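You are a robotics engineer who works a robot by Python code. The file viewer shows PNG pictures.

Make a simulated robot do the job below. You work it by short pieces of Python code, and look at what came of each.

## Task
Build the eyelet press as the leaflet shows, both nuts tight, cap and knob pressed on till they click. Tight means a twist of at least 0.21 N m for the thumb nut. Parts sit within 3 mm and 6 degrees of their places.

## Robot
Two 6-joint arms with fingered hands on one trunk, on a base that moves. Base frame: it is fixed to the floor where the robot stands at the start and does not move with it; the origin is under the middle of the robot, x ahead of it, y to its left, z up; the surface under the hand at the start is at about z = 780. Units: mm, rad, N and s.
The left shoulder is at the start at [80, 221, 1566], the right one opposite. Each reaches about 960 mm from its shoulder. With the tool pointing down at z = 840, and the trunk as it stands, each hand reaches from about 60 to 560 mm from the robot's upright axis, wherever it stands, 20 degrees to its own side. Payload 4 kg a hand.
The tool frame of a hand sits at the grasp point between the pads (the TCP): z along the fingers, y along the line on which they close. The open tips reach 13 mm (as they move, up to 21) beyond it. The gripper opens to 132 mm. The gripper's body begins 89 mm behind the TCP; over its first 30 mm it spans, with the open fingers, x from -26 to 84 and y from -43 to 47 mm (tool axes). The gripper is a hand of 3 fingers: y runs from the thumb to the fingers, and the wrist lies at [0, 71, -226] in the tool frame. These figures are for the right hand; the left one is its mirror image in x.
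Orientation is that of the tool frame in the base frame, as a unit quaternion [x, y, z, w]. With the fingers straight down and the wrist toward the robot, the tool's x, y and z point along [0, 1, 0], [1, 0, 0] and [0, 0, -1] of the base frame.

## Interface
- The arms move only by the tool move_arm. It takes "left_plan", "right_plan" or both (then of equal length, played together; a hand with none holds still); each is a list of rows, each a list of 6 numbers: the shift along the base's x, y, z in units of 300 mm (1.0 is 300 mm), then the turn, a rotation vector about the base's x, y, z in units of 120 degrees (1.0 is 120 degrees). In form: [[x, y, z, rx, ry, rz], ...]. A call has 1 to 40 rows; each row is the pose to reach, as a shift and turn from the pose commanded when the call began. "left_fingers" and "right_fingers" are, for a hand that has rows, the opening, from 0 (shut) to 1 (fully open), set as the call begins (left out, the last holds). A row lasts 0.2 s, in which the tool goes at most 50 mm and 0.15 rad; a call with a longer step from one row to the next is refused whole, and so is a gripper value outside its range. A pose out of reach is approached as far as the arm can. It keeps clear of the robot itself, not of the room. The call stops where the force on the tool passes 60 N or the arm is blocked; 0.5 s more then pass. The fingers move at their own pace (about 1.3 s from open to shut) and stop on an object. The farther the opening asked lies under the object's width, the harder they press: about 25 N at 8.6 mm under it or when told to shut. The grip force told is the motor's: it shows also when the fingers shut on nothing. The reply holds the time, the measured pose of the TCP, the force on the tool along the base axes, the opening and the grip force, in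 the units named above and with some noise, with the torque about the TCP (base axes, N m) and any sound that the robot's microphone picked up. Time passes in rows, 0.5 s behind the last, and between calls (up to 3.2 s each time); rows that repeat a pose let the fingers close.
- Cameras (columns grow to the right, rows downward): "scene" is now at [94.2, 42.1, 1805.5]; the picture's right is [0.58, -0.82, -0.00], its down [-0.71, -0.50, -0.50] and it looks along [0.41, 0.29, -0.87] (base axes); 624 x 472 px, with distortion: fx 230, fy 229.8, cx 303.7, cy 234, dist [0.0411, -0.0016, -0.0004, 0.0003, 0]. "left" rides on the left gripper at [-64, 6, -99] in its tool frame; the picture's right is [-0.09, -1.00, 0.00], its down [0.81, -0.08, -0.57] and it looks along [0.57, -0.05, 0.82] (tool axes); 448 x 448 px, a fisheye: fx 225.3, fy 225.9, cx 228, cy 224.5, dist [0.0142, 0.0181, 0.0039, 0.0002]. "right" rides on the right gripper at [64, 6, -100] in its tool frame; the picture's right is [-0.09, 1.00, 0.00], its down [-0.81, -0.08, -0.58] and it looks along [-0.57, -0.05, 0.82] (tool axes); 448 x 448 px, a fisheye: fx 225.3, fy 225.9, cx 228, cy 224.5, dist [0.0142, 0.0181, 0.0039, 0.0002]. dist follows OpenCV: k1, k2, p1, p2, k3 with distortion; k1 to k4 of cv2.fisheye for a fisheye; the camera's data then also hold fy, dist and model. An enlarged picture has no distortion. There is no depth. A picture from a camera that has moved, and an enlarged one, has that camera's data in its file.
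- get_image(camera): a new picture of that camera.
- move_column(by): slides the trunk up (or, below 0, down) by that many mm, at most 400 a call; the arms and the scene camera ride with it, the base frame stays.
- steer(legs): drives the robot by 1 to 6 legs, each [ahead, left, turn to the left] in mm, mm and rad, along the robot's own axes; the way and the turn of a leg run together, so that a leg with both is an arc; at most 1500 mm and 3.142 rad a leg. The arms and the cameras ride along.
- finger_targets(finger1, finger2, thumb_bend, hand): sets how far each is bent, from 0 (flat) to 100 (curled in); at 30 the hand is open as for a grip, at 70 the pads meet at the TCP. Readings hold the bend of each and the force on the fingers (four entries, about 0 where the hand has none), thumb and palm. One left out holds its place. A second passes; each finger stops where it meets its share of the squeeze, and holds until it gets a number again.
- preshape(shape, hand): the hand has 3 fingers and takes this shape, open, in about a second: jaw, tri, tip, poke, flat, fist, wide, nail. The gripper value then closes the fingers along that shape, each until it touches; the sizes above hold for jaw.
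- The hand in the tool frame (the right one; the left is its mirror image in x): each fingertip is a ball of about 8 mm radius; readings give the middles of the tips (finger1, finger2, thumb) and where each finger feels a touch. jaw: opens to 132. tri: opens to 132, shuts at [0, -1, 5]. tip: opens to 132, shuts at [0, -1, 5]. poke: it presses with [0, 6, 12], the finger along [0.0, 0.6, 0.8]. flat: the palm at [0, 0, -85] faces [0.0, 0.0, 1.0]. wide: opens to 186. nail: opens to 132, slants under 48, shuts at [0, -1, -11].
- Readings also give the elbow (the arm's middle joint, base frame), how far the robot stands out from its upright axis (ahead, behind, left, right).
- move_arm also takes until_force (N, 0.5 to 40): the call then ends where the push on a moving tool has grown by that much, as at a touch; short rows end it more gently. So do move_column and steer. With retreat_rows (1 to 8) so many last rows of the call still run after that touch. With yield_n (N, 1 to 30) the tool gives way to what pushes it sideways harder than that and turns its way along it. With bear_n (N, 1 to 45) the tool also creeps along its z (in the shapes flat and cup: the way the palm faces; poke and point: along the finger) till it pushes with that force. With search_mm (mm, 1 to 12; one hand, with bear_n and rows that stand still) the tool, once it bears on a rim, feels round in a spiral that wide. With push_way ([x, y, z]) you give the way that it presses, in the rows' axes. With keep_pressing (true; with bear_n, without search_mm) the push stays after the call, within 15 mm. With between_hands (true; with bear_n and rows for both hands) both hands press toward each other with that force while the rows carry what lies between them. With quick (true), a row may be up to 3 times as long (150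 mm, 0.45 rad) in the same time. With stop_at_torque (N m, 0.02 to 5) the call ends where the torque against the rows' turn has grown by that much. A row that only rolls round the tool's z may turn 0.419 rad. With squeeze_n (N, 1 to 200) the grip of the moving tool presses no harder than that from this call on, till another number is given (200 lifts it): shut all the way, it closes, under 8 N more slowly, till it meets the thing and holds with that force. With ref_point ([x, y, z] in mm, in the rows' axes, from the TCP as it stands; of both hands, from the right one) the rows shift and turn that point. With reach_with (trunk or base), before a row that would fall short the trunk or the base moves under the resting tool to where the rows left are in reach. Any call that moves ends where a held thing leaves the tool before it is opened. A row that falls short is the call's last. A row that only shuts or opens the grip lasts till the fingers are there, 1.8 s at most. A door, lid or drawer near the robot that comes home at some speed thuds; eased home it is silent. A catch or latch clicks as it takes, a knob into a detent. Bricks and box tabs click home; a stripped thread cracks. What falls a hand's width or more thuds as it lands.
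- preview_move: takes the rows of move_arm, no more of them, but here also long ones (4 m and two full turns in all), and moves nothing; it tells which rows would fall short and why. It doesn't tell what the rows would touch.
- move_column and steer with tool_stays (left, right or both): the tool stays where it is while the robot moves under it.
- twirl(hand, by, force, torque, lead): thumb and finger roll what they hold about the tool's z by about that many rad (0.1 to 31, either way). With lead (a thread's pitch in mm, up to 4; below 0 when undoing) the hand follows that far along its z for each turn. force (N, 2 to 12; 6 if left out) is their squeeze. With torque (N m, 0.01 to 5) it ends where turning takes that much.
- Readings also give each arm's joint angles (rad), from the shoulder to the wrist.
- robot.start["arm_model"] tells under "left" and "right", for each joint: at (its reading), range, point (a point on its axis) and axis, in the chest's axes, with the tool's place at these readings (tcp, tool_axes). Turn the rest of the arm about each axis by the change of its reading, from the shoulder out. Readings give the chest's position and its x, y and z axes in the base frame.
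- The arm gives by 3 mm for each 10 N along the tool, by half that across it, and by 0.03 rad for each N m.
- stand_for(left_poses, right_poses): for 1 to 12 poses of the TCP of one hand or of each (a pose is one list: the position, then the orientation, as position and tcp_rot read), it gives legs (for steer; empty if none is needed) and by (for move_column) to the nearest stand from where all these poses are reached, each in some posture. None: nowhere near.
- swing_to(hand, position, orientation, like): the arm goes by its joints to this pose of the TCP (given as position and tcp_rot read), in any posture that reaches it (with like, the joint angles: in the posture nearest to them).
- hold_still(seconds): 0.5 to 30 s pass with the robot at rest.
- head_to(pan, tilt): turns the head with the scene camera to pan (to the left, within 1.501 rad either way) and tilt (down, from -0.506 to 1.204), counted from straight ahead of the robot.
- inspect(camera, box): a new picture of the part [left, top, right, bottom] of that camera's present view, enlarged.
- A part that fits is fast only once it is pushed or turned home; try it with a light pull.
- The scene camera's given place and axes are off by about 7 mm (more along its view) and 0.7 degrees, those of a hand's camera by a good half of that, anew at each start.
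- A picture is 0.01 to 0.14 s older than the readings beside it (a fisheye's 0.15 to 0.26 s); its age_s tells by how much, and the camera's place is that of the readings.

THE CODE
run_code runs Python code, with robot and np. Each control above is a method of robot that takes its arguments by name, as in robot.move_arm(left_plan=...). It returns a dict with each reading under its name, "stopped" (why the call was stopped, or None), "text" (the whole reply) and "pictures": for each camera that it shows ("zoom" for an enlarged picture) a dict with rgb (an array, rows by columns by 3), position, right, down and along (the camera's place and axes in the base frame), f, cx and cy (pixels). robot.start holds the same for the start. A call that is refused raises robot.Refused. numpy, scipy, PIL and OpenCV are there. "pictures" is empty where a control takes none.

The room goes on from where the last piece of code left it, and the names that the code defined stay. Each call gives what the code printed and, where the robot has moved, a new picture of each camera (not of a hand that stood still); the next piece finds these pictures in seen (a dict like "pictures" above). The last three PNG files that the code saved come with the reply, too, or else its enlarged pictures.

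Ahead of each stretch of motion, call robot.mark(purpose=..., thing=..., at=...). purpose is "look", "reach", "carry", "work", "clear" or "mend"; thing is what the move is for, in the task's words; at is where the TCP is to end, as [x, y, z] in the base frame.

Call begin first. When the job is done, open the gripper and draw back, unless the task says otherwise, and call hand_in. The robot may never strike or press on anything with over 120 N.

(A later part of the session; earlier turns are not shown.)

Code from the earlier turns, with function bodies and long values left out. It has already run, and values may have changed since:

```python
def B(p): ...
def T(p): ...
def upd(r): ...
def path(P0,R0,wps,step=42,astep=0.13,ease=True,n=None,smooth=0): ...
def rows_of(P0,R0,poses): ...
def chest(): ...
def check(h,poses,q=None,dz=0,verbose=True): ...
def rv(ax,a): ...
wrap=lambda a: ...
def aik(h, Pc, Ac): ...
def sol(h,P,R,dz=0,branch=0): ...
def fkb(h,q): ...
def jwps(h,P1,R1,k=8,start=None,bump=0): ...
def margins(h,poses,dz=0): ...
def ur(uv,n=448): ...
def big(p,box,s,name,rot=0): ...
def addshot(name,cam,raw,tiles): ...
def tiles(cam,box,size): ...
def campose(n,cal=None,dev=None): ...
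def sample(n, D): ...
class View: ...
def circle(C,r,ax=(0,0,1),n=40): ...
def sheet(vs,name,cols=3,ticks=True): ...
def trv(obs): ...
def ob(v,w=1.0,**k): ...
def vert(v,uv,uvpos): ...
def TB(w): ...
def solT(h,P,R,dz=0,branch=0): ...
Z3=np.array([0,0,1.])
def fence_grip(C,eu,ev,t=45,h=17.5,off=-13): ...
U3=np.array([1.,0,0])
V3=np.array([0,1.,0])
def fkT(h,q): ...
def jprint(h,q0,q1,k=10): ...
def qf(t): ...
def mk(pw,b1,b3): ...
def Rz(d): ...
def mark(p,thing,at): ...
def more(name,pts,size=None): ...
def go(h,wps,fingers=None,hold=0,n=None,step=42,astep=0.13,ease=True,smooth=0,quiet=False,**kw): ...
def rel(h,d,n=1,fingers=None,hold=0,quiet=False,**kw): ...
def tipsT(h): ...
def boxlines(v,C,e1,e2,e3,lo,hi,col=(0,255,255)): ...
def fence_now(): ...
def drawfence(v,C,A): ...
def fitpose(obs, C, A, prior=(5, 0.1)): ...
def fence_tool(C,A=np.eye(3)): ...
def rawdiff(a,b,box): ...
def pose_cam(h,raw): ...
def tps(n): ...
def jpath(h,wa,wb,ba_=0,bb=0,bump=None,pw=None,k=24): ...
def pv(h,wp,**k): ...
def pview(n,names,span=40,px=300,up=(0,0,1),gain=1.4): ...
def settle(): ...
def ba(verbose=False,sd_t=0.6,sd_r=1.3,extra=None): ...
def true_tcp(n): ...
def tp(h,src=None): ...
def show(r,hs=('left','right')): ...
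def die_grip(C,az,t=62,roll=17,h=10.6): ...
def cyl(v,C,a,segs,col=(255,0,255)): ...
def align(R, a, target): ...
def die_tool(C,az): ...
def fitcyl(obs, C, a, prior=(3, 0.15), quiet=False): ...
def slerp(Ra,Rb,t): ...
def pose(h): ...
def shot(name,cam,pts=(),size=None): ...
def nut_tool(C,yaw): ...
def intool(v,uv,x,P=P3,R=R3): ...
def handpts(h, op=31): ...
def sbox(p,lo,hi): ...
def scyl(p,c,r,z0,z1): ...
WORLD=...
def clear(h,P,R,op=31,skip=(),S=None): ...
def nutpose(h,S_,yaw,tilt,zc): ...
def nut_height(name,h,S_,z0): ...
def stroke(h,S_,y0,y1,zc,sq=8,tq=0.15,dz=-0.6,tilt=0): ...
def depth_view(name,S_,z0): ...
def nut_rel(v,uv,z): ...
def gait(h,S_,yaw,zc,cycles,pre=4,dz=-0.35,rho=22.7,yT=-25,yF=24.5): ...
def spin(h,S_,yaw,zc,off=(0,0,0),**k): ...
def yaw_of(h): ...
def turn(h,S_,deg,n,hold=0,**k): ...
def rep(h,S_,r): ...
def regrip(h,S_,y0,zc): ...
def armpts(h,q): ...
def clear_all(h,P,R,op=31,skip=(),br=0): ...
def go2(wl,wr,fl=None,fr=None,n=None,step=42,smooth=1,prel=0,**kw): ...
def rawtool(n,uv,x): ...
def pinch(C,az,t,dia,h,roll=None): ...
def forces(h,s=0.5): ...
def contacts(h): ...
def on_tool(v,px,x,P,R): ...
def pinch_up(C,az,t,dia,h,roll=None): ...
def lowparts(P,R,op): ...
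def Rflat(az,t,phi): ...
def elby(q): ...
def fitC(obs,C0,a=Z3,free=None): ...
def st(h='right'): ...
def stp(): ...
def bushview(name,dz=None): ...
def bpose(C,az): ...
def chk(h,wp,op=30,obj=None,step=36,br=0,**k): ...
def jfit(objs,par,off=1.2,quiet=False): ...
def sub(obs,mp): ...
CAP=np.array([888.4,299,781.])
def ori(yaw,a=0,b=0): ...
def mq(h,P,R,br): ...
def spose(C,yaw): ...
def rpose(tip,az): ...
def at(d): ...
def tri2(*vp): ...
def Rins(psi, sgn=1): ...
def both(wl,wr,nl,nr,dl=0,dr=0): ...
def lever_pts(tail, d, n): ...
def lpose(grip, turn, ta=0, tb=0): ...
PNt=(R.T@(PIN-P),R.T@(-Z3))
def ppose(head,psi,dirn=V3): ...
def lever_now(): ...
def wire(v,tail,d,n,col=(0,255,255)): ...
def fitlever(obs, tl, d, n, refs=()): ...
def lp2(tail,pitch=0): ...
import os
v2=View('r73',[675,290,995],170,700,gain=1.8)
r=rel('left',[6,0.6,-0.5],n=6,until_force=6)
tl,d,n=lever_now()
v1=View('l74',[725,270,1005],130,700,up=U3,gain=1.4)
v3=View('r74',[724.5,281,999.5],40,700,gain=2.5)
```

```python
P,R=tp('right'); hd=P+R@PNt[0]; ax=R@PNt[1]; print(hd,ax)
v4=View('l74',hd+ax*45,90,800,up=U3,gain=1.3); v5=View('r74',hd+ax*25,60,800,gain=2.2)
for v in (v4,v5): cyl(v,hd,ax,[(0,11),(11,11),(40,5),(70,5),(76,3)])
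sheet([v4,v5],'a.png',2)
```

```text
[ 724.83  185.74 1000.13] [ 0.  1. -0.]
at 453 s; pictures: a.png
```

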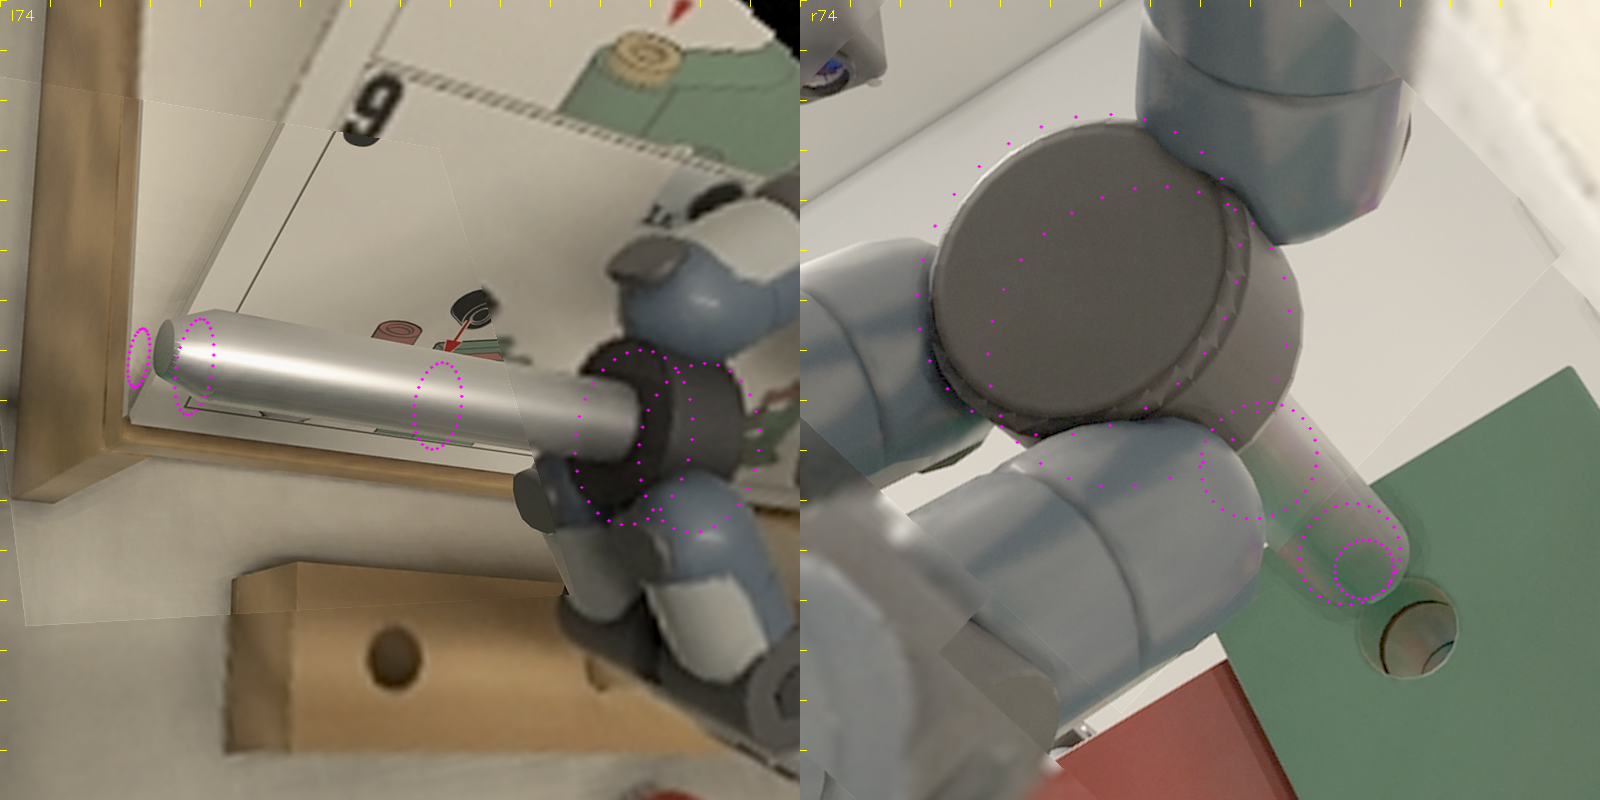

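```python
oP=[('s',v4,5,p,.3) for p in [(230,312),(400,343),(600,378),(215,397),(400,427),(590,461)]]+[('p',v4,'L',(165,348),.4)]+[('c',v4,('H',11),p,.4) for p in [(630,337),(672,400),(610,507)]]+[('c',v4,(1,11),(746,410),.5)]
oP+=[('s',v5,5,p,.2) for p in [(495,405),(580,500),(470,548),(520,592)]]+[('c',v5,(1,11),p,.2) for p in [(300,120),(200,160),(131,300),(170,400),(450,240),(410,365)]]+[('c',v5,('H',11),p,.2) for p in [(503,320),(470,410)]]+[('c',v5,('L-6',5),p,.3) for p in [(609,555),(590,592)]]
oH=[('c',v3,(0,'Rh'),p,.15) for p in [(262,375),(350,461),(447,360),(375,272),(290,440),(425,425)]]+[('c',v3,(11,'Rh'),p,.2) for p in [(302,405),(400,316),(335,342)]]
oK=[('p',v1,0,(294,433),.3)]; oK2=[('p',v1,0,(302,169),.3),('p',v2 if False else View('r74',[753.3,281,1016.4],40,100),0,(50,50),50)]
o_,pr_,sh_=jfit({'pin':(hd,ax,3,.1,oP),'hole':([724.5,281,999.5],V3,.6,.003,oH),'k1':([704.6,281,1016.4],V3,.3,.01,oK),'k2':([753.3,281,1016.4],V3,.3,.01,oK2[:1])},{'L':(73,4),'H':(11,1.5),'L-6':(67,4),'Rh':(5.5,.5)})
c,a=o_['pin']; tip=c+a*pr_['L']; print('tip-hole',tip-o_['hole'][0],'head-hole',c-o_['hole'][0])
```

```text
pin [ 726.22  187.02 1000.56] axis [ 0.38 57.29 -1.04]
hole [725.32 281.2  998.65] axis [ 0.01 57.3   0.  ]
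k1 [ 705.49  282.11 1016.39] axis [-0.  57.3  0. ]
k2 [ 753.63  282.12 1016.47] axis [ 0.  57.3  0. ]
{'L': 71.64, 'H': 12.41, 'L-6': 68.53, 'Rh': 5.5} {'l74': array([0., 0., 0.]), 'r74': array([-0.97, -1.15, -0.39])} res [-0.6 -0.5  0.2 -2.5 -1.6  0.7 -0.  -0.1 -0.7 -0.9 -1.2  0.1 -1.4  0.2  0.4 -0.1  0.  -1.   0.1  0.2 -0.1 -0.8 -0.4  1.1 -0.2  0.   1.  -0.3  0.5 -0.4 -0.4 -0.1 -0.1 -0.4  0.3  2.4  3.8  1.4  1.5]
tip-hole [  1.38 -22.55   0.61] head-hole [  0.9  -94.18   1.91]
at 453 s; pictures: none, as the robot has not moved
```

```python
P,R=tp('right'); Rn=align(R,R.T@a,V3); tt=R.T@(tip-P)
def at(d): return (tip+np.array(d,float)-Rn@tt,Rn)
mark('work','pin',at([-1,22.5+55,-.6])[0])
r=go('right',[at([-.9,10,-.6]),at([-1.0,19,-.6])],n=4,hold=1,quiet=True); print(tp('right')[0]-at([-1,19,-.6])[0])
r=rel('right',[0,58,0],n=14,until_force=8,yield_n=1.5); forces('right'); print('moved',tp('right')[0]-at([-1,19,-.6])[0])
```

```text
[-0.11 -0.59  0.71]
t 458.0 stopped None
right T [725.54 262.95 998.61] (read [725.52 263.85 999.  ] ) y [-0.93 -0.   -0.37] z [-0.01  1.    0.02] F [-0.48 -0.15  0.8 ] M [ 0.    0.   -0.01] open 12.8 grip 19.9 ff [11.7, 14.0, 0.0, 0.1, 21.0, 0.0] touch [[7.6, 8.8, 5.2], [-7.9, 9.8, 5.3], [-0.6, -8.2, 2.4]] q [-0.07 -0.04  0.    1.36  2.08 -0.97  2.35]
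F [-0.09 -0.44  1.53] [11.4, 14.1, 0.1, 0.0, 21.1, 0.0] 12.8 19.8 [725.45 262.93 998.43]
moved [-0.78 57.94  0.3 ]
at 458 s; pictures: scene, right
```

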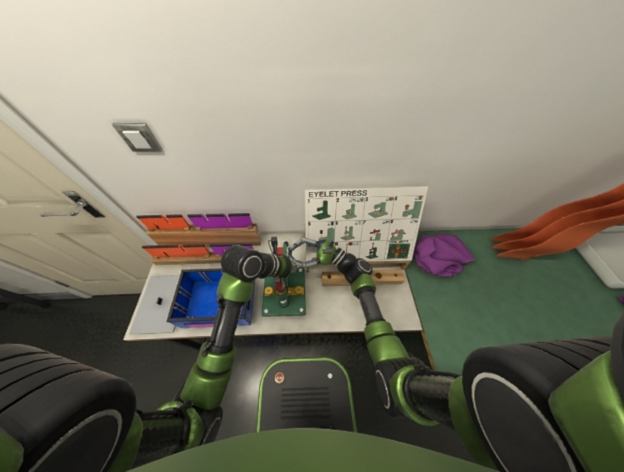

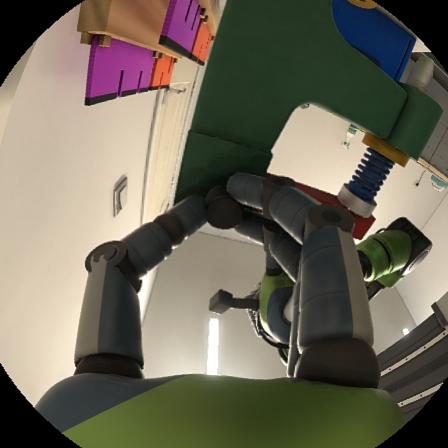

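```python
shot('l75','left',[[724.5,272,1000],[724.5,330,1000]]); shot('r75','right',[[724.5,272,999.5]]); shot('s75','scene',[[724.5,300,1000]])
v1=View('l75',[724.5,298,1000],120,900,up=U3,gain=1.4); v2=View('s75',[724.5,298,1000],120,900,up=U3,gain=1.3)
for v in (v1,v2):
    for vv,rr in ((281,11),(269,11),(324.6,5),(341,3)): v.circ(np.array([724.5,vv,999.5]),rr,V3,(255,0,255))
sheet([v1,v2],'a.png',2)
```

```text
at 458 s; pictures: a.png
```

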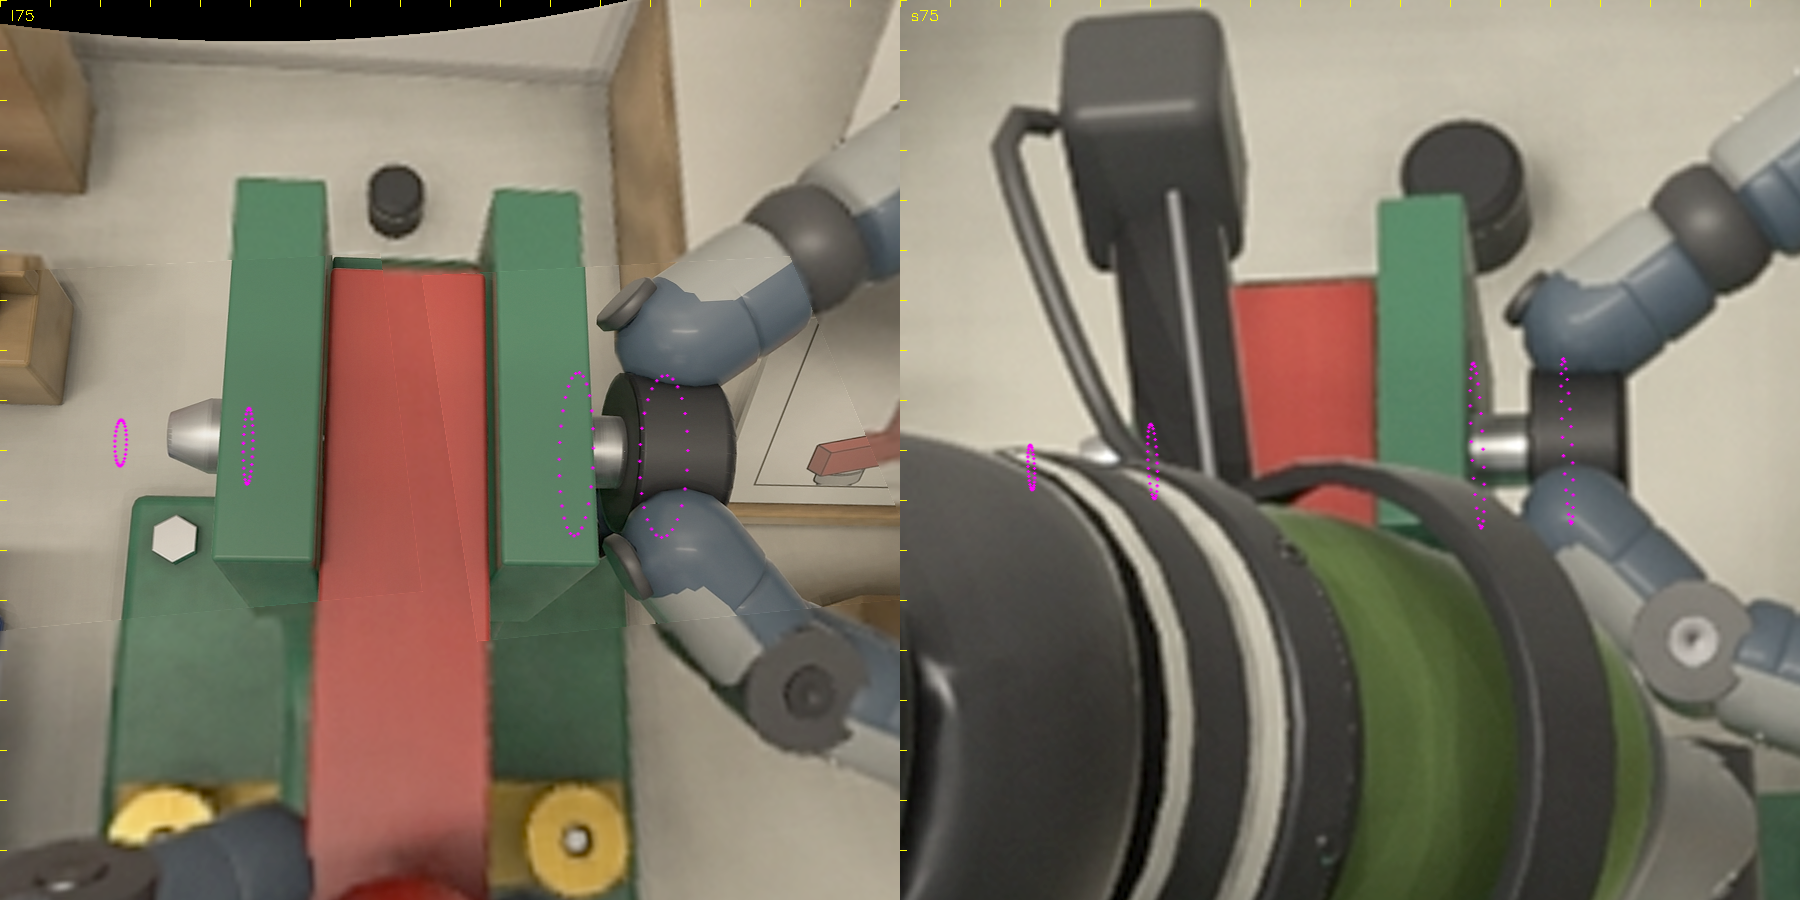

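```python
WORLD['lever']=lambda p:np.minimum(sbox(p,(596,292,988),(745,313,1011)),scyl(p,(659,302.7),12,1000,1040))
WORLD['rhand']=lambda p:sbox(p,(650,0,920),(800,280,1050))
out=[]
for yaw in range(-180,180,15):
    for a in (-12,-6,0,6,12):
        for b in (-8,-4,0,4,8):
            R=ori(yaw,a,b); P=CAP+[0,0,13]-R@[0,2.4,4.3]
            c=clear('left',P,R,28,skip=('table',))
            if c[0]<4: continue
            for dz in (0,-60):
              for br in (0,1):
                m,q=solT('left',P,R,dz,br)
                if q is None or m<0.12: continue
                out.append((np.hypot(a,1.5*b)+abs(dz)/10,yaw,a,b,dz,br,round(float(m),2),c,q.round(1).tolist()))
out.sort(key=lambda x:x[0]); seen_=set()
for x in out:
    k=(x[1],x[4],x[5])
    if k not in seen_: seen_.add(k); print(x[1:])
for psi in range(-180,180,30):
    R=Rins(psi,-1); print('cap',psi,[(lambda m,q:(round(float(m),2),None if q is None else q.round(1).tolist()))(*mq('left',[724.5,vv,999.5],R,0)) for vv in (375,342)],clear_all('left',np.array([724.5,342,999.5]),R,12,skip=('fork','lever','rhand')))
```

```text
(135, -6, 0, 0, 0, 0.71, (9.6, 'wall'), [-0.2, 0.5, 0.0, 0.8, 0.4, -0.7, 2.3])
(135, -6, 0, 0, 1, 0.16, (9.6, 'wall'), [-0.2, 0.5, 0.0, 0.8, -2.7, 0.7, -0.8])
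(150, 0, 4, 0, 0, 0.41, (5.3, 'wall'), [-0.2, 0.4, 0.0, 0.9, 0.4, -0.6, 2.6])
(-135, 0, -4, -60, 0, 0.8, (5.0, 'leaflet'), [-0.3, 0.6, 0.0, 0.8, -0.6, -1.2, -1.9])
(-135, 0, -4, -60, 1, 0.33, (5.0, 'leaflet'), [-0.3, 0.6, 0.0, 0.8, 2.5, 1.2, 1.3])
(105, -12, 0, 0, 0, 0.78, (5.5, 'wall'), [-0.2, 0.5, 0.0, 0.8, 0.7, -0.9, 1.6])
(105, -12, 0, 0, 1, 0.42, (5.5, 'wall'), [-0.2, 0.5, 0.0, 0.8, -2.4, 0.9, -1.5])
(120, -12, 0, 0, 0, 0.83, (8.6, 'rhand'), [-0.2, 0.4, 0.0, 0.9, 0.6, -0.8, 1.9])
(120, -12, 0, 0, 1, 0.28, (8.6, 'rhand'), [-0.2, 0.4, 0.0, 0.9, -2.6, 0.8, -1.2])
(135, -6, 0, -60, 0, 0.59, (9.6, 'wall'), [-0.2, 0.4, 0.0, 1.1, 0.4, -0.9, 2.4])
(135, 0, 4, -60, 1, 0.25, (6.7, 'wall'), [-0.2, 0.4, 0.0, 1.1, -2.6, 0.9, -0.8])
(150, 0, 4, -60, 0, 0.3, (5.3, 'wall'), [-0.2, 0.4, 0.0, 1.1, 0.3, -0.8, 2.7])
(150, 0, 8, 0, 1, 0.18, (8.2, 'wall'), [-0.2, 0.4, 0.0, 0.9, -2.7, 0.5, -0.6])
(-120, 6, -8, 0, 0, 0.46, (4.0, 'rhand'), [-0.3, 0.7, 0.0, 0.5, -0.6, -1.0, -1.5])
(-120, 6, -8, 0, 1, 0.34, (4.0, 'rhand'), [-0.3, 0.7, 0.0, 0.5, 2.5, 1.0, 1.7])
(-105, 6, -8, 0, 0, 0.24, (10.1, 'rhand'), [-0.3, 0.8, 0.0, 0.3, -0.6, -1.1, -1.2])
(-105, 6, -8, 0, 1, 0.24, (10.1, 'rhand'), [-0.3, 0.8, 0.0, 0.3, 2.5, 1.1, 2.0])
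(60, -12, -4, 0, 0, 0.27, (10.7, 'wall'), [-0.1, 0.8, 0.0, 0.3, 0.7, -1.2, 0.8])
(60, -12, -4, 0, 1, 0.27, (10.7, 'wall'), [-0.1, 0.8, 0.0, 0.3, -2.4, 1.2, -2.3])
(75, -12, -4, 0, 0, 0.56, (5.6, 'wall'), [-0.2, 0.6, 0.0, 0.6, 0.7, -1.2, 1.1])
(75, -12, -4, 0, 1, 0.43, (5.6, 'wall'), [-0.2, 0.6, 0.0, 0.6, -2.4, 1.2, -2.0])
(-120, 0, -8, -60, 0, 0.68, (10.9, 'leaflet'), [-0.3, 0.7, 0.0, 0.7, -0.6, -1.3, -1.6])
(-120, 0, -8, -60, 1, 0.29, (10.9, 'leaflet'), [-0.3, 0.7, 0.0, 0.7, 2.6, 1.3, 1.5])
(-105, 0, -8, -60, 0, 0.59, (7.3, 'leaflet'), [-0.3, 0.7, 0.0, 0.6, -0.6, -1.4, -1.4])
(-105, 0, -8, -60, 1, 0.29, (7.3, 'leaflet'), [-0.3, 0.7, 0.0, 0.6, 2.6, 1.4, 1.7])
(-90, 0, -8, -60, 0, 0.46, (6.1, 'leaflet'), [-0.3, 0.8, 0.0, 0.5, -0.5, -1.5, -1.2])
(-90, 0, -8, -60, 1, 0.25, (6.1, 'leaflet'), [-0.3, 0.8, 0.0, 0.5, 2.6, 1.5, 2.0])
(-75, 0, -8, -60, 0, 0.2, (7.3, 'leaflet'), [-0.3, 0.9, 0.0, 0.2, -0.5, -1.5, -0.9])
(-75, 0, -8, -60, 1, 0.19, (7.3, 'leaflet'), [-0.3, 0.9, 0.0, 0.2, 2.7, 1.5, 2.3])
(60, -12, 0, -60, 0, 0.47, (4.3, 'racks'), [-0.1, 0.6, 0.0, 0.8, 0.7, -1.5, 1.0])
(60, -12, 0, -60, 1, 0.43, (4.3, 'racks'), [-0.1, 0.6, 0.0, 0.8, -2.4, 1.5, -2.1])
(105, -12, 0, -60, 0, 0.92, (5.5, 'wall'), [-0.2, 0.4, 0.0, 1.1, 0.6, -1.1, 1.8])
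(105, -12, 0, -60, 1, 0.34, (5.5, 'wall'), [-0.2, 0.4, 0.0, 1.1, -2.5, 1.1, -1.4])
(120, -12, 0, -60, 0, 0.92, (8.6, 'rhand'), [-0.2, 0.4, 0.0, 1.1, 0.5, -0.9, 2.1])
(120, -12, 0, -60, 1, 0.18, (8.6, 'rhand'), [-0.2, 0.4, 0.0, 1.1, -2.7, 0.9, -1.1])
(45, -12, -4, -60, 0, 0.39, (12.4, 'racks'), [-0.1, 0.7, 0.0, 0.7, 0.6, -1.6, 0.8])
(45, -12, -4, -60, 1, 0.33, (12.4, 'racks'), [-0.1, 0.7, 0.0, 0.7, -2.5, 1.6, -2.3])
(75, -12, -4, -60, 0, 0.63, (5.6, 'wall'), [-0.2, 0.5, 0.0, 1.0, 0.7, -1.4, 1.3])
(75, -12, -4, -60, 1, 0.38, (5.6, 'wall'), [-0.2, 0.5, 0.0, 1.0, -2.5, 1.4, -1.8])
(150, 6, 8, -60, 1, 0.21, (5.6, 'wall'), [-0.2, 0.4, 0.0, 1.1, -2.7, 0.8, -0.5])
(30, -12, -8, -60, 0, 0.33, (13.2, 'wall'), [-0.2, 0.7, 0.0, 0.7, 0.5, -1.7, 0.6])
(30, -12, -8, -60, 1, 0.21, (13.2, 'wall'), [-0.2, 0.7, 0.0, 0.7, -2.6, 1.7, -2.6])
cap -180 [(-0.13, [0.3, 0.3, 0.0, 0.8, 2.1, -2.1, 1.4]), (-0.06, [0.3, 0.3, 0.0, 0.8, 2.1, -2.1, 1.4])] (-8.5, 'bluebox')
cap -150 [(0.24, [0.4, 0.2, 0.0, 1.0, 2.1, -1.8, 1.9]), (0.3, [0.3, 0.1, 0.0, 1.0, 2.2, -1.7, 1.8])] (1.0, 'bluebox')
cap -120 [(0.55, [0.4, 0.1, 0.0, 1.2, 2.0, -1.5, 2.4]), (0.63, [0.3, 0.0, 0.0, 1.3, 2.0, -1.4, 2.4])] (14.0, 'column')
cap -90 [(0.03, [0.4, 0.0, 0.0, 1.4, 1.6, -1.3, 3.0]), (0.03, [0.3, -0.0, 0.0, 1.4, 1.6, -1.2, 3.0])] (18.2, 'column')
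cap -60 [(0.29, [0.4, 0.0, 0.0, 1.5, 1.2, -1.3, -2.7]), (0.33, [0.3, -0.0, 0.0, 1.5, 1.2, -1.3, -2.7])] (22.3, 'column')
cap -30 [(0.45, [0.4, 0.1, 0.0, 1.5, 1.0, -1.6, -2.2]), (0.51, [0.3, 0.0, 0.0, 1.5, 1.0, -1.5, -2.2])] (17.7, 'column')
cap 0 [(0.16, [0.3, 0.2, 0.0, 1.4, 0.8, -1.8, -1.8]), (0.21, [0.3, 0.1, 0.0, 1.5, 0.9, -1.8, -1.7])] (16.1, 'column')
cap 30 [(-0.11, [0.3, 0.3, 0.0, 1.3, 0.8, -2.1, -1.4]), (-0.07, [0.3, 0.2, 0.0, 1.3, 0.9, -2.1, -1.4])] (17.7, 'column')
cap 60 [(-0.34, [0.3, 0.4, 0.0, 1.0, 0.9, -2.3, -1.0]), (-0.29, [0.2, 0.3, 0.0, 1.1, 1.0, -2.3, -1.0])] (22.3, 'column')
cap 90 [(-0.49, [0.3, 0.4, 0.0, 0.8, 1.1, -2.5, -0.6]), (-0.44, [0.2, 0.4, 0.0, 0.9, 1.2, -2.4, -0.5])] (18.2, 'column')
cap 120 [(-0.53, [0.3, 0.5, 0.0, 0.6, 1.5, -2.5, 0.0]), (-0.48, [0.2, 0.4, 0.0, 0.7, 1.5, -2.5, 0.1])] (13.5, 'racks')
cap 150 [(-0.42, [0.3, 0.5, 0.0, 0.6, 1.9, -2.4, 0.7]), (-0.35, [0.3, 0.4, 0.0, 0.7, 1.9, -2.4, 0.8])] (8.9, 'bluebox')
at 458 s; pictures: none, as the robot has not moved
```

```python
P,R=tp('right'); y=R[:,1]
mark('work','pin',P+[0,-9,0])
rows=[list(np.r_[B(np.array(d,float))/300,0,0,0]) for d in [(0,0,0),(0,0,0),(0,-5,0),(0,-12,0),np.array([0,-18,0])+y*3]]
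r=upd(robot.move_arm(right_plan=rows,right_fingers=23/132)); print(r['stopped'])
r=rel('right',y*6.5,n=3,fingers=0,squeeze_n=200,quiet=True); st()
P2,R2=tp('right'); print('head centre in tool',R2.T@(np.array([725.3,262,998.7])-P2))
r=rel('right',[0,16,0],n=8,until_force=5); forces('right'); st()
shot('l76','left',[[724.5,272,1000],[724.5,330,1000]])
v1=View('l76',[724.5,298,1000],120,900,up=U3,gain=1.4); shot('r76','right',[[724.5,272,999.5]]); v2=View('r76',[724.5,268,999.5],70,900,gain=2)
sheet([v1,v2],'a.png',2)
```

```text
None
F [-0.09 -0.44  1.53] ff [0.0, 0.0, 0.1, 0.1, 0.0, 0.1] grip 0.0 open 0.1 TCP [716.92 244.72 994.95] tips [[12.2, 5.3, 4.4], [-11.9, 8.9, 5.2], [0.0, -6.8, 3.4]]
  tipsT [[716.5, 249.3, 981.7], [704.2, 249.7, 1002.8], [723.2, 248.1, 997.5]]
  contact [711.3  249.83 985.27] n [-0.82  0.08  0.56]
  contact [704.56 249.15 998.61] n [ 0.09 -0.12 -0.99]
  contact [724.7  247.85 997.81] n [ 0.97 -0.19  0.18]
head centre in tool [-0.03 -9.22 17.26]
t 464.1 stopped stopped in row 8 (right hand): the force on the tool changed by as much as was asked; the commanded pose now lies on the row's line, as far along as the tool got
right T [717.6  255.26 995.  ] (read [718.04 255.58 994.5 ] ) y [-0.93 -0.   -0.37] z [-0.01  1.    0.02] F [-0.39 -0.82  0.2 ] M [-0.01 -0.03  0.01] open 0.1 grip 12.0 ff [0.0, 0.0, 0.0, 0.0, 0.1, 0.0] touch None q [-0.06 -0.06  0.    1.37  2.08 -0.99  2.34]
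F [ 0.52 -2.35  0.13] [0.0, 0.0, 0.0, 0.0, 0.0, 0.1] 0.1 15.9 [717.72 255.31 995.16]
F [ 0.52 -2.35  0.13] ff [0.0, 0.0, 0.0, 0.0, 0.0, 0.1] grip 15.9 open 0.1 TCP [717.72 255.31 995.16] tips [[12.3, 2.1, 5.0], [-11.8, 4.1, 4.5], [-0.1, -1.6, 1.9]]
  tipsT [[720.3, 260.5, 983.1], [709.5, 259.6, 1004.7], [719.2, 257.2, 995.9]]
  contact [712.11 260.42 985.48] n [-0.96 -0.01  0.28]
  contact [705.37 259.72 998.82] n [-0.58  0.02 -0.82]
  contact [725.51 258.43 998.02] n [0.93 0.18 0.31]
at 465 s; pictures: scene, right, a.png
```

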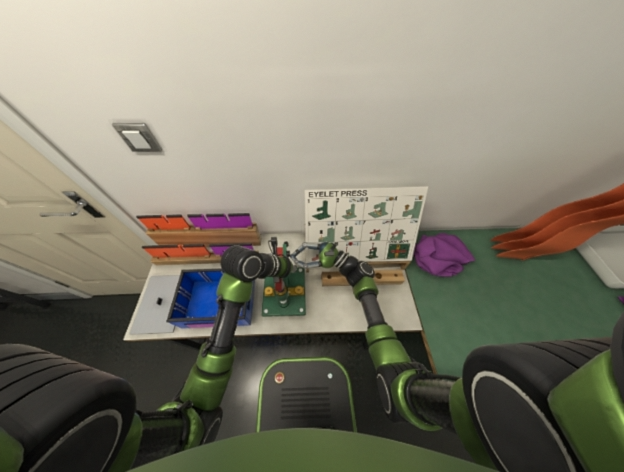

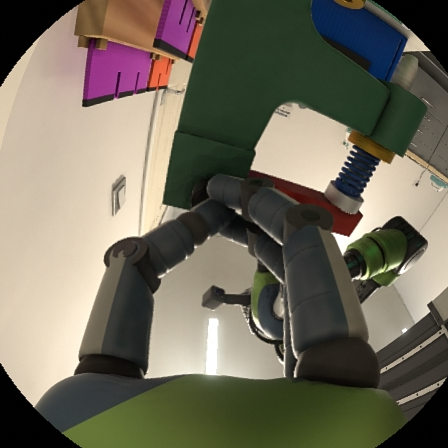

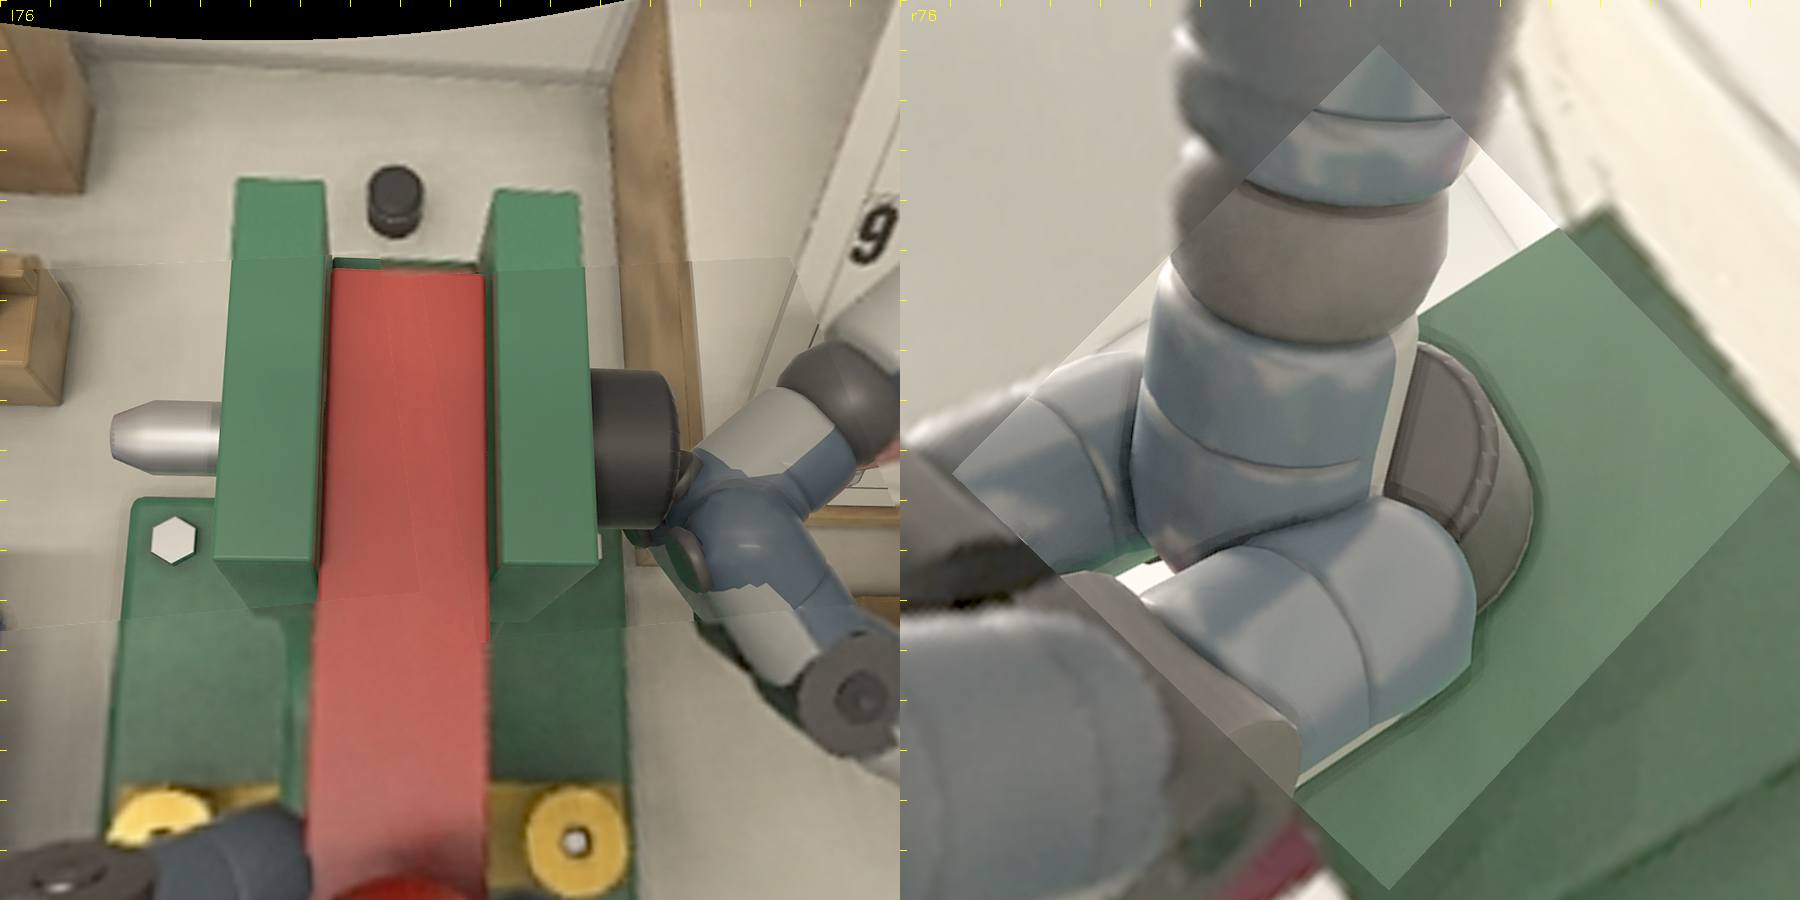

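```python
WORLD['pinend']=lambda p:sbox(p,(719,320,994),(730,343,1005))
WORLD['rhand']=lambda p:np.minimum(sbox(p,(650,0,925),(795,270,1045)),sbox(p,(740,130,915),(800,180,970)))
P,R=tp('left'); RC=ori(135,-7,0); GC=(CAP+[0,0,13.2]-RC@[0,2.4,4.3],RC); AC=(GC[0]+[-3,0,42],RC)
wl=[(P+[-3,0,25],R),(P+[-4,6,58],R),(np.array([700,352,1075.]),slerp(R,RC,.2)),(np.array([775,385,1050.]),slerp(R,RC,.5)),(np.array([845,355,975.]),slerp(R,RC,.8)),(np.array([876,315,895.]),RC),AC]
chk('left',wl,op=32); print(clear_all('left',*GC,28,skip=('table',)),mq('left',*GC,0))
```

```text
[ 658.  304. 1026.] 0.26 (-13.6, 'rhand') None (-228, array([-0.31, -0.17,  0.  ,  2.3 ,  0.52, -1.6 ,  1.93]))
[ 656.  309. 1060.] 0.19 (7.0, 'lever') None (-223, array([-0.29, -0.13,  0.  ,  2.37,  0.54, -1.71,  1.98]))
[ 677.  330. 1070.] 0.21 (17.8, 'lever') None (-218, array([-0.21, -0.07,  0.  ,  2.35,  0.56, -1.75,  2.01]))
[ 702.  353. 1074.] 0.24 (43.5, 'lever') None (-216, array([-0.14, -0.01,  0.  ,  2.3 ,  0.57, -1.77,  2.04]))
[ 732.  366. 1064.] 0.29 (38.8, 'fork') None (-216, array([-0.1 ,  0.05,  0.  ,  2.21,  0.55, -1.72,  2.08]))
[ 762.  379. 1054.] 0.34 (41.3, 'fork') None (-216, array([-0.07,  0.11,  0.  ,  2.1 ,  0.54, -1.67,  2.11]))
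[ 788.  379. 1036.] 0.42 (49.0, 'fork') None (-215, array([-0.07,  0.15,  0.  ,  1.99,  0.5 , -1.59,  2.16]))
[ 811.  370. 1012.] 0.52 (48.4, 'rhand') None (-211, array([-0.1 ,  0.18,  0.  ,  1.87,  0.46, -1.48,  2.21]))
[833. 360. 988.] 0.63 (60.0, 'rhand') None (-207, array([-0.12,  0.23,  0.  ,  1.74,  0.42, -1.38,  2.26]))
[850. 348. 961.] 0.69 (48.7, 'wall') None (-202, array([-0.14,  0.26,  0.  ,  1.62,  0.39, -1.27,  2.32]))
[862. 333. 932.] 0.63 (38.0, 'wall') None (-196, array([-0.17,  0.29,  0.  ,  1.49,  0.36, -1.16,  2.37]))
[873. 319. 903.] 0.58 (27.4, 'wall') None (-189, array([-0.2 ,  0.33,  0.  ,  1.35,  0.33, -1.05,  2.42]))
[881. 307. 871.] 0.58 (20.0, 'wall') None (-183, array([-0.22,  0.36,  0.  ,  1.21,  0.34, -0.94,  2.42]))
[885. 300. 850.] 0.6 (15.9, 'wall') None (-179, array([-0.23,  0.39,  0.  ,  1.11,  0.35, -0.87,  2.4 ]))
[887. 297. 840.] 0.61 (14.0, 'wall') None (-177, array([-0.24,  0.41,  0.  ,  1.05,  0.35, -0.83,  2.39]))
15 every row is in reach
(-9.3, 'arm:fork') (np.float64(0.7007526911278874), array([-0.24,  0.47,  0.  ,  0.83,  0.42, -0.68,  2.3 ]))
at 465 s; pictures: scene
```

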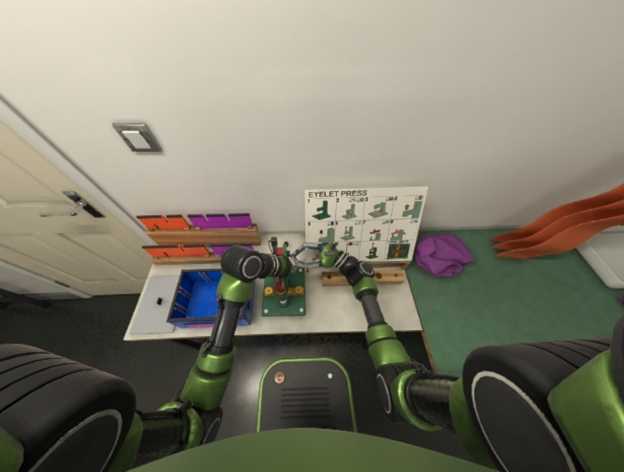

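```python
def armclear(h,q,dz=0):
    S=armpts(h,q); S[:,2]+=dz; return clear(h,np.zeros(3),np.eye(3),S=S,skip=('rhand',))
out=[]
for yaw in list(range(40,171,10))+list(range(-140,-70,15)):
    for a in (-15,-12,-9,-6,-3,0,3,6):
        for b in (-10,-6,-3,0,3,6,10):
            R=ori(yaw,a,b); P=CAP+[0,0,13]-R@[0,2.4,4.3]
            c=clear('left',P,R,26,skip=('table',))
            if c[0]<5: continue
            for dz in (0,35):
                m,q=solT('left',P,R,dz,0)
                if q is None or m<0.15: continue
                c2=armclear('left',q,dz)
                if c2[0]>5: out.append((np.hypot(a,1.6*b)+dz/8,yaw,a,b,dz,round(float(m),2),c,c2,q.round(1).tolist()))
out.sort(key=lambda x:x[0])
for x in out[:25]: print(x[1:])
```

```text
(140, 0, 0, 0, 0.65, (5.9, 'wall'), (6.3, 'fork'), [-0.2, 0.5, 0.0, 0.7, 0.5, -0.7, 2.4])
(140, 0, 0, 35, 0.36, (5.9, 'wall'), (17.3, 'fork'), [-0.2, 0.7, 0.0, 0.4, 0.7, -0.5, 2.1])
(140, 0, 3, 0, 0.7, (10.2, 'wall'), (5.7, 'fork'), [-0.2, 0.5, 0.0, 0.8, 0.6, -0.7, 2.3])
(-140, 0, -3, 0, 0.4, (5.2, 'rhand'), (12.7, 'leaflet'), [-0.3, 0.7, 0.0, 0.4, -0.7, -0.9, -1.7])
(130, -3, 3, 0, 0.76, (5.2, 'wall'), (7.5, 'fork'), [-0.2, 0.5, 0.0, 0.8, 0.6, -0.7, 2.1])
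(140, 3, 3, 0, 0.72, (6.7, 'wall'), (14.8, 'fork'), [-0.2, 0.5, 0.0, 0.8, 0.6, -0.7, 2.3])
(140, -3, 0, 35, 0.46, (9.6, 'wall'), (7.7, 'fork'), [-0.2, 0.6, 0.0, 0.5, 0.6, -0.5, 2.2])
(140, 0, 3, 35, 0.48, (10.2, 'wall'), (13.1, 'fork'), [-0.2, 0.6, 0.0, 0.5, 0.7, -0.5, 2.1])
(140, 0, 6, 0, 0.76, (12.5, 'wall'), (6.8, 'pinend'), [-0.2, 0.4, 0.0, 0.8, 0.6, -0.7, 2.2])
(-140, 0, -6, 0, 0.28, (5.8, 'wall'), (20.5, 'leaflet'), [-0.3, 0.8, 0.0, 0.3, -0.7, -0.9, -1.7])
(130, -3, 3, 35, 0.47, (5.2, 'wall'), (14.8, 'fork'), [-0.2, 0.6, 0.0, 0.5, 0.8, -0.6, 1.9])
(140, -3, -3, 35, 0.29, (5.3, 'wall'), (16.2, 'fork'), [-0.2, 0.7, 0.0, 0.3, 0.5, -0.5, 2.2])
(140, 3, 3, 35, 0.38, (6.7, 'wall'), (23.1, 'fork'), [-0.2, 0.6, 0.0, 0.4, 0.8, -0.5, 2.0])
(130, -3, 6, 0, 0.8, (8.8, 'wall'), (10.2, 'pinend'), [-0.2, 0.5, 0.0, 0.8, 0.7, -0.7, 2.0])
(140, 3, 6, 0, 0.77, (10.9, 'wall'), (15.1, 'pinend'), [-0.2, 0.5, 0.0, 0.8, 0.7, -0.7, 2.2])
(-140, 3, -6, 0, 0.49, (7.0, 'wall'), (11.4, 'fork'), [-0.3, 0.7, 0.0, 0.5, -0.6, -0.9, -1.8])
(-125, 3, -6, 0, 0.32, (12.9, 'leaflet'), (19.9, 'leaflet'), [-0.3, 0.7, 0.0, 0.4, -0.7, -1.0, -1.5])
(130, -6, 0, 35, 0.48, (6.1, 'wall'), (6.6, 'fork'), [-0.2, 0.6, 0.0, 0.5, 0.7, -0.6, 2.0])
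(120, -6, 6, 0, 0.79, (5.6, 'wall'), (13.7, 'pinend'), [-0.2, 0.5, 0.0, 0.8, 0.8, -0.8, 1.8])
(140, 6, 6, 0, 0.72, (7.6, 'wall'), (21.7, 'pinend'), [-0.1, 0.5, 0.0, 0.8, 0.7, -0.7, 2.2])
(-110, 6, -6, 0, 0.34, (9.0, 'leaflet'), (15.9, 'leaflet'), [-0.3, 0.7, 0.0, 0.4, -0.7, -1.1, -1.2])
(130, -6, 3, 35, 0.55, (9.7, 'wall'), (6.2, 'fork'), [-0.2, 0.5, 0.0, 0.6, 0.7, -0.6, 1.9])
(140, -6, -3, 35, 0.4, (9.0, 'wall'), (7.0, 'fork'), [-0.3, 0.6, 0.0, 0.4, 0.4, -0.5, 2.3])
(70, -12, -3, 0, 0.48, (6.4, 'wall'), (34.1, 'racks'), [-0.1, 0.6, 0.0, 0.5, 0.7, -1.2, 1.0])
(100, -12, 3, 0, 0.75, (5.3, 'wall'), (17.3, 'pinend'), [-0.2, 0.5, 0.0, 0.8, 0.8, -1.0, 1.4])
at 465 s; pictures: none, as the robot has not moved
```

```python
RC=ori(139,2,5); GC=(CAP+[0,0,13]-RC@[0,2.4,4.3],RC); AC=(GC[0]+[-5,2,40],RC)
P,R=tp('left'); mark('clear','red lever',P)
r=rel('left',[-1,0,-0.5],n=1,hold=2,fingers=32/132,quiet=True); st('left')
P,R=tp('left')
wl=[(P+[-4,0,25],R),(P+[-6,5,60],R),(np.array([700,352,1078.]),slerp(R,RC,.2)),(np.array([775,385,1050.]),slerp(R,RC,.5)),(np.array([843,355,975.]),slerp(R,RC,.8)),(np.array([873,315,895.]),RC),AC]
if chk('left',wl,op=32):
    mark('reach','cap',AC[0]); r=go('left',wl,step=36,smooth=1,hold=1); settle()
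    shot('l77','left',[CAP+[0,0,10]]); shot('s77','scene',[CAP+[0,0,10],[700,320,1010]])
    v1=View('l77',CAP+[0,0,10],70,700,gain=2.2); cyl(v1,CAP,Z3,[(0,11),(17,11)]); v2=View('s77',[760,320,950],330,700); cyl(v2,CAP,Z3,[(0,11),(17,11)])
    sheet([v1,v2],'a.png',2)
```

```text
F [-0.    0.11  0.09] ff [0.1, 0.0, 0.1, 0.0, 0.0, 0.1] grip 0.0 open 30.8 TCP [ 658.78  302.44 1005.44] tips [[-12.0, 24.4, 5.4], [11.9, 23.8, 5.1], [-0.1, -25.0, 3.6]]
  tipsT [[671.4, 327.1, 1005.4], [648.8, 326.4, 997.7], [660.5, 277.6, 1001.0]]
  contact [ 671.03  313.1  1005.17] n [-0.03 -1.   -0.01]
  contact [648.96 313.06 998.58] n [ 0.01 -1.    0.07]
  contact [ 659.56  292.6  1001.83] n [-0.07  1.    0.05]
[ 656.  302. 1023.] 0.27 (-13.0, 'rhand') None (-229, array([-0.32, -0.18,  0.  ,  2.3 ,  0.52, -1.59,  1.93]))
[ 653.  306. 1055.] 0.19 (3.3, 'rhand') None (-224, array([-0.31, -0.14,  0.  ,  2.37,  0.53, -1.69,  1.97]))
[ 669.  323. 1070.] 0.2 (16.4, 'lever') None (-219, array([-0.24, -0.09,  0.  ,  2.37,  0.56, -1.74,  2.01]))
[ 692.  345. 1076.] 0.24 (34.9, 'lever') None (-216, array([-0.15, -0.02,  0.  ,  2.32,  0.6 , -1.77,  2.05]))
[ 719.  360. 1071.] 0.26 (44.1, 'fork') None (-217, array([-0.09,  0.04,  0.  ,  2.24,  0.61, -1.75,  2.09]))
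[ 747.  373. 1060.] 0.31 (39.6, 'fork') None (-218, array([-0.05,  0.09,  0.  ,  2.14,  0.61, -1.7 ,  2.13]))
[ 775.  385. 1050.] 0.36 (49.9, 'fork') None (-221, array([-0.01,  0.15,  0.  ,  2.03,  0.61, -1.65,  2.17]))
[ 796.  376. 1027.] 0.46 (53.5, 'rhand') None (-218, array([-0.03,  0.17,  0.  ,  1.92,  0.58, -1.55,  2.22]))
[ 817.  366. 1003.] 0.56 (58.5, 'rhand') None (-216, array([-0.05,  0.21,  0.  ,  1.81,  0.55, -1.45,  2.27]))
[838. 357. 980.] 0.66 (57.9, 'wall') None (-213, array([-0.07,  0.25,  0.  ,  1.68,  0.54, -1.35,  2.32]))
[851. 344. 954.] 0.63 (38.4, 'racks') None (-209, array([-0.09,  0.27,  0.  ,  1.57,  0.52, -1.24,  2.37]))
[861. 330. 926.] 0.59 (22.1, 'racks') None (-204, array([-0.12,  0.3 ,  0.  ,  1.45,  0.51, -1.14,  2.41]))
[872. 317. 898.] 0.55 (26.6, 'racks') None (-199, array([-0.14,  0.33,  0.  ,  1.32,  0.5 , -1.03,  2.45]))
[879. 308. 868.] 0.59 (20.8, 'wall') None (-195, array([-0.15,  0.36,  0.  ,  1.19,  0.52, -0.93,  2.41]))
[883. 302. 848.] 0.63 (16.6, 'wall') None (-192, array([-0.16,  0.39,  0.  ,  1.09,  0.54, -0.86,  2.37]))
[885. 300. 838.] 0.65 (14.6, 'wall') None (-190, array([-0.17,  0.4 ,  0.  ,  1.04,  0.56, -0.83,  2.35]))
16 every row is in reach
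t 470.1 stopped None
left T [885.22 301.08 838.66] (read [884.78 300.86 838.6 ] ) y [-0.75  0.65 -0.08] z [ 0.04 -0.08 -1.  ] F [0.34 1.26 0.6 ] M [-0.03 -0.04  0.02] open 30.8 grip 0.0 ff [0.0, 0.1, 0.0, 0.0, 0.1, 0.0] touch None q [-0.17  0.38  0.    1.08  0.55 -0.85  2.37]
at 471 s; pictures: scene, left, a.png
```

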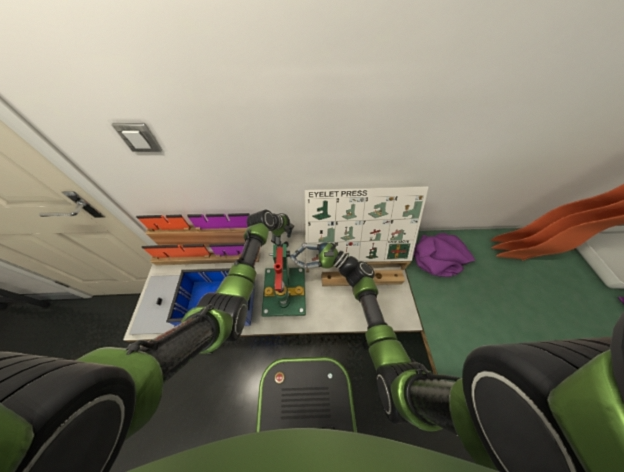

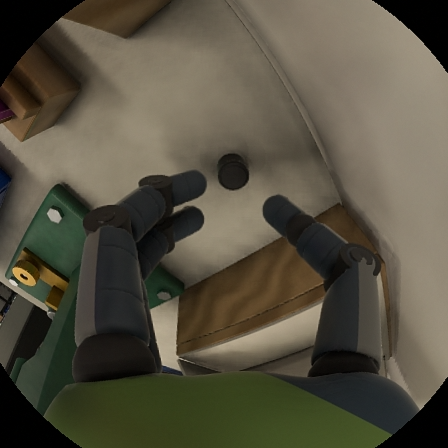

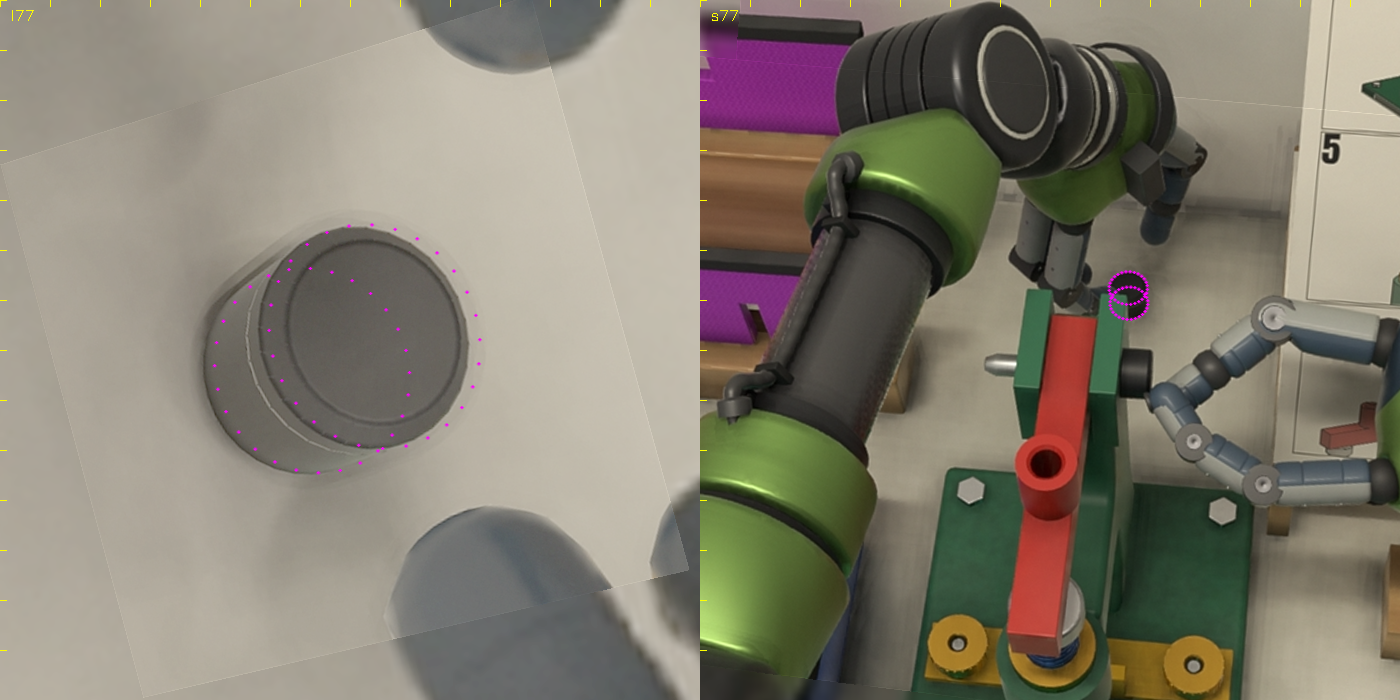

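```python
oC=[('c',v1,('H',11),p,.2) for p in [(365,226),(468,340),(365,448),(260,335),(440,260),(440,415)]]+[('c',v1,(0.5,11),p,.2) for p in [(204,365),(310,474),(240,448),(215,310)]]
o_,pr_,_=jfit({'cap':(CAP,Z3,1.2,.003,oC)},{'H':(17,1)}); Cc=o_['cap'][0]; Cc[2]=781.0
GC=(Cc+[0,0,13.2]-RC@[0,2.4,4.3],RC); mark('reach','cap',GC[0])
r=go('left',[(GC[0]+[0,0,14],RC),GC],n=7,hold=2,fingers=28/132,until_force=8); print(tp('left')[0]-GC[0],tipsT('left'))
```

```text
cap [889.3  299.77 780.36] axis [-0.01 -0.03 57.3 ]
{'H': 17.71} {'l77': array([0., 0., 0.])} res [-0.9 -0.5  0.1 -1.4  2.1 -1.9 -0.7  0.6  0.8  1.1]
t 473.2 stopped None
left T [889.82 298.42 798.66] (read [889.53 297.8  798.9 ] ) y [-0.76  0.65 -0.09] z [ 0.04 -0.09 -1.  ] F [0.02 1.26 0.  ] M [ 0.01 -0.   -0.01] open 29.3 grip 0.0 ff [0.0, 0.0, 0.0, 0.1, 0.0, 0.0] touch None q [-0.17  0.45  0.    0.85  0.64 -0.71  2.25]
[-1.1  -0.15 -0.03] [[881.28 321.02 790.93]
 [865.73 303.03 792.  ]
 [906.57 282.55 796.94]]
at 473 s; pictures: scene, left
```

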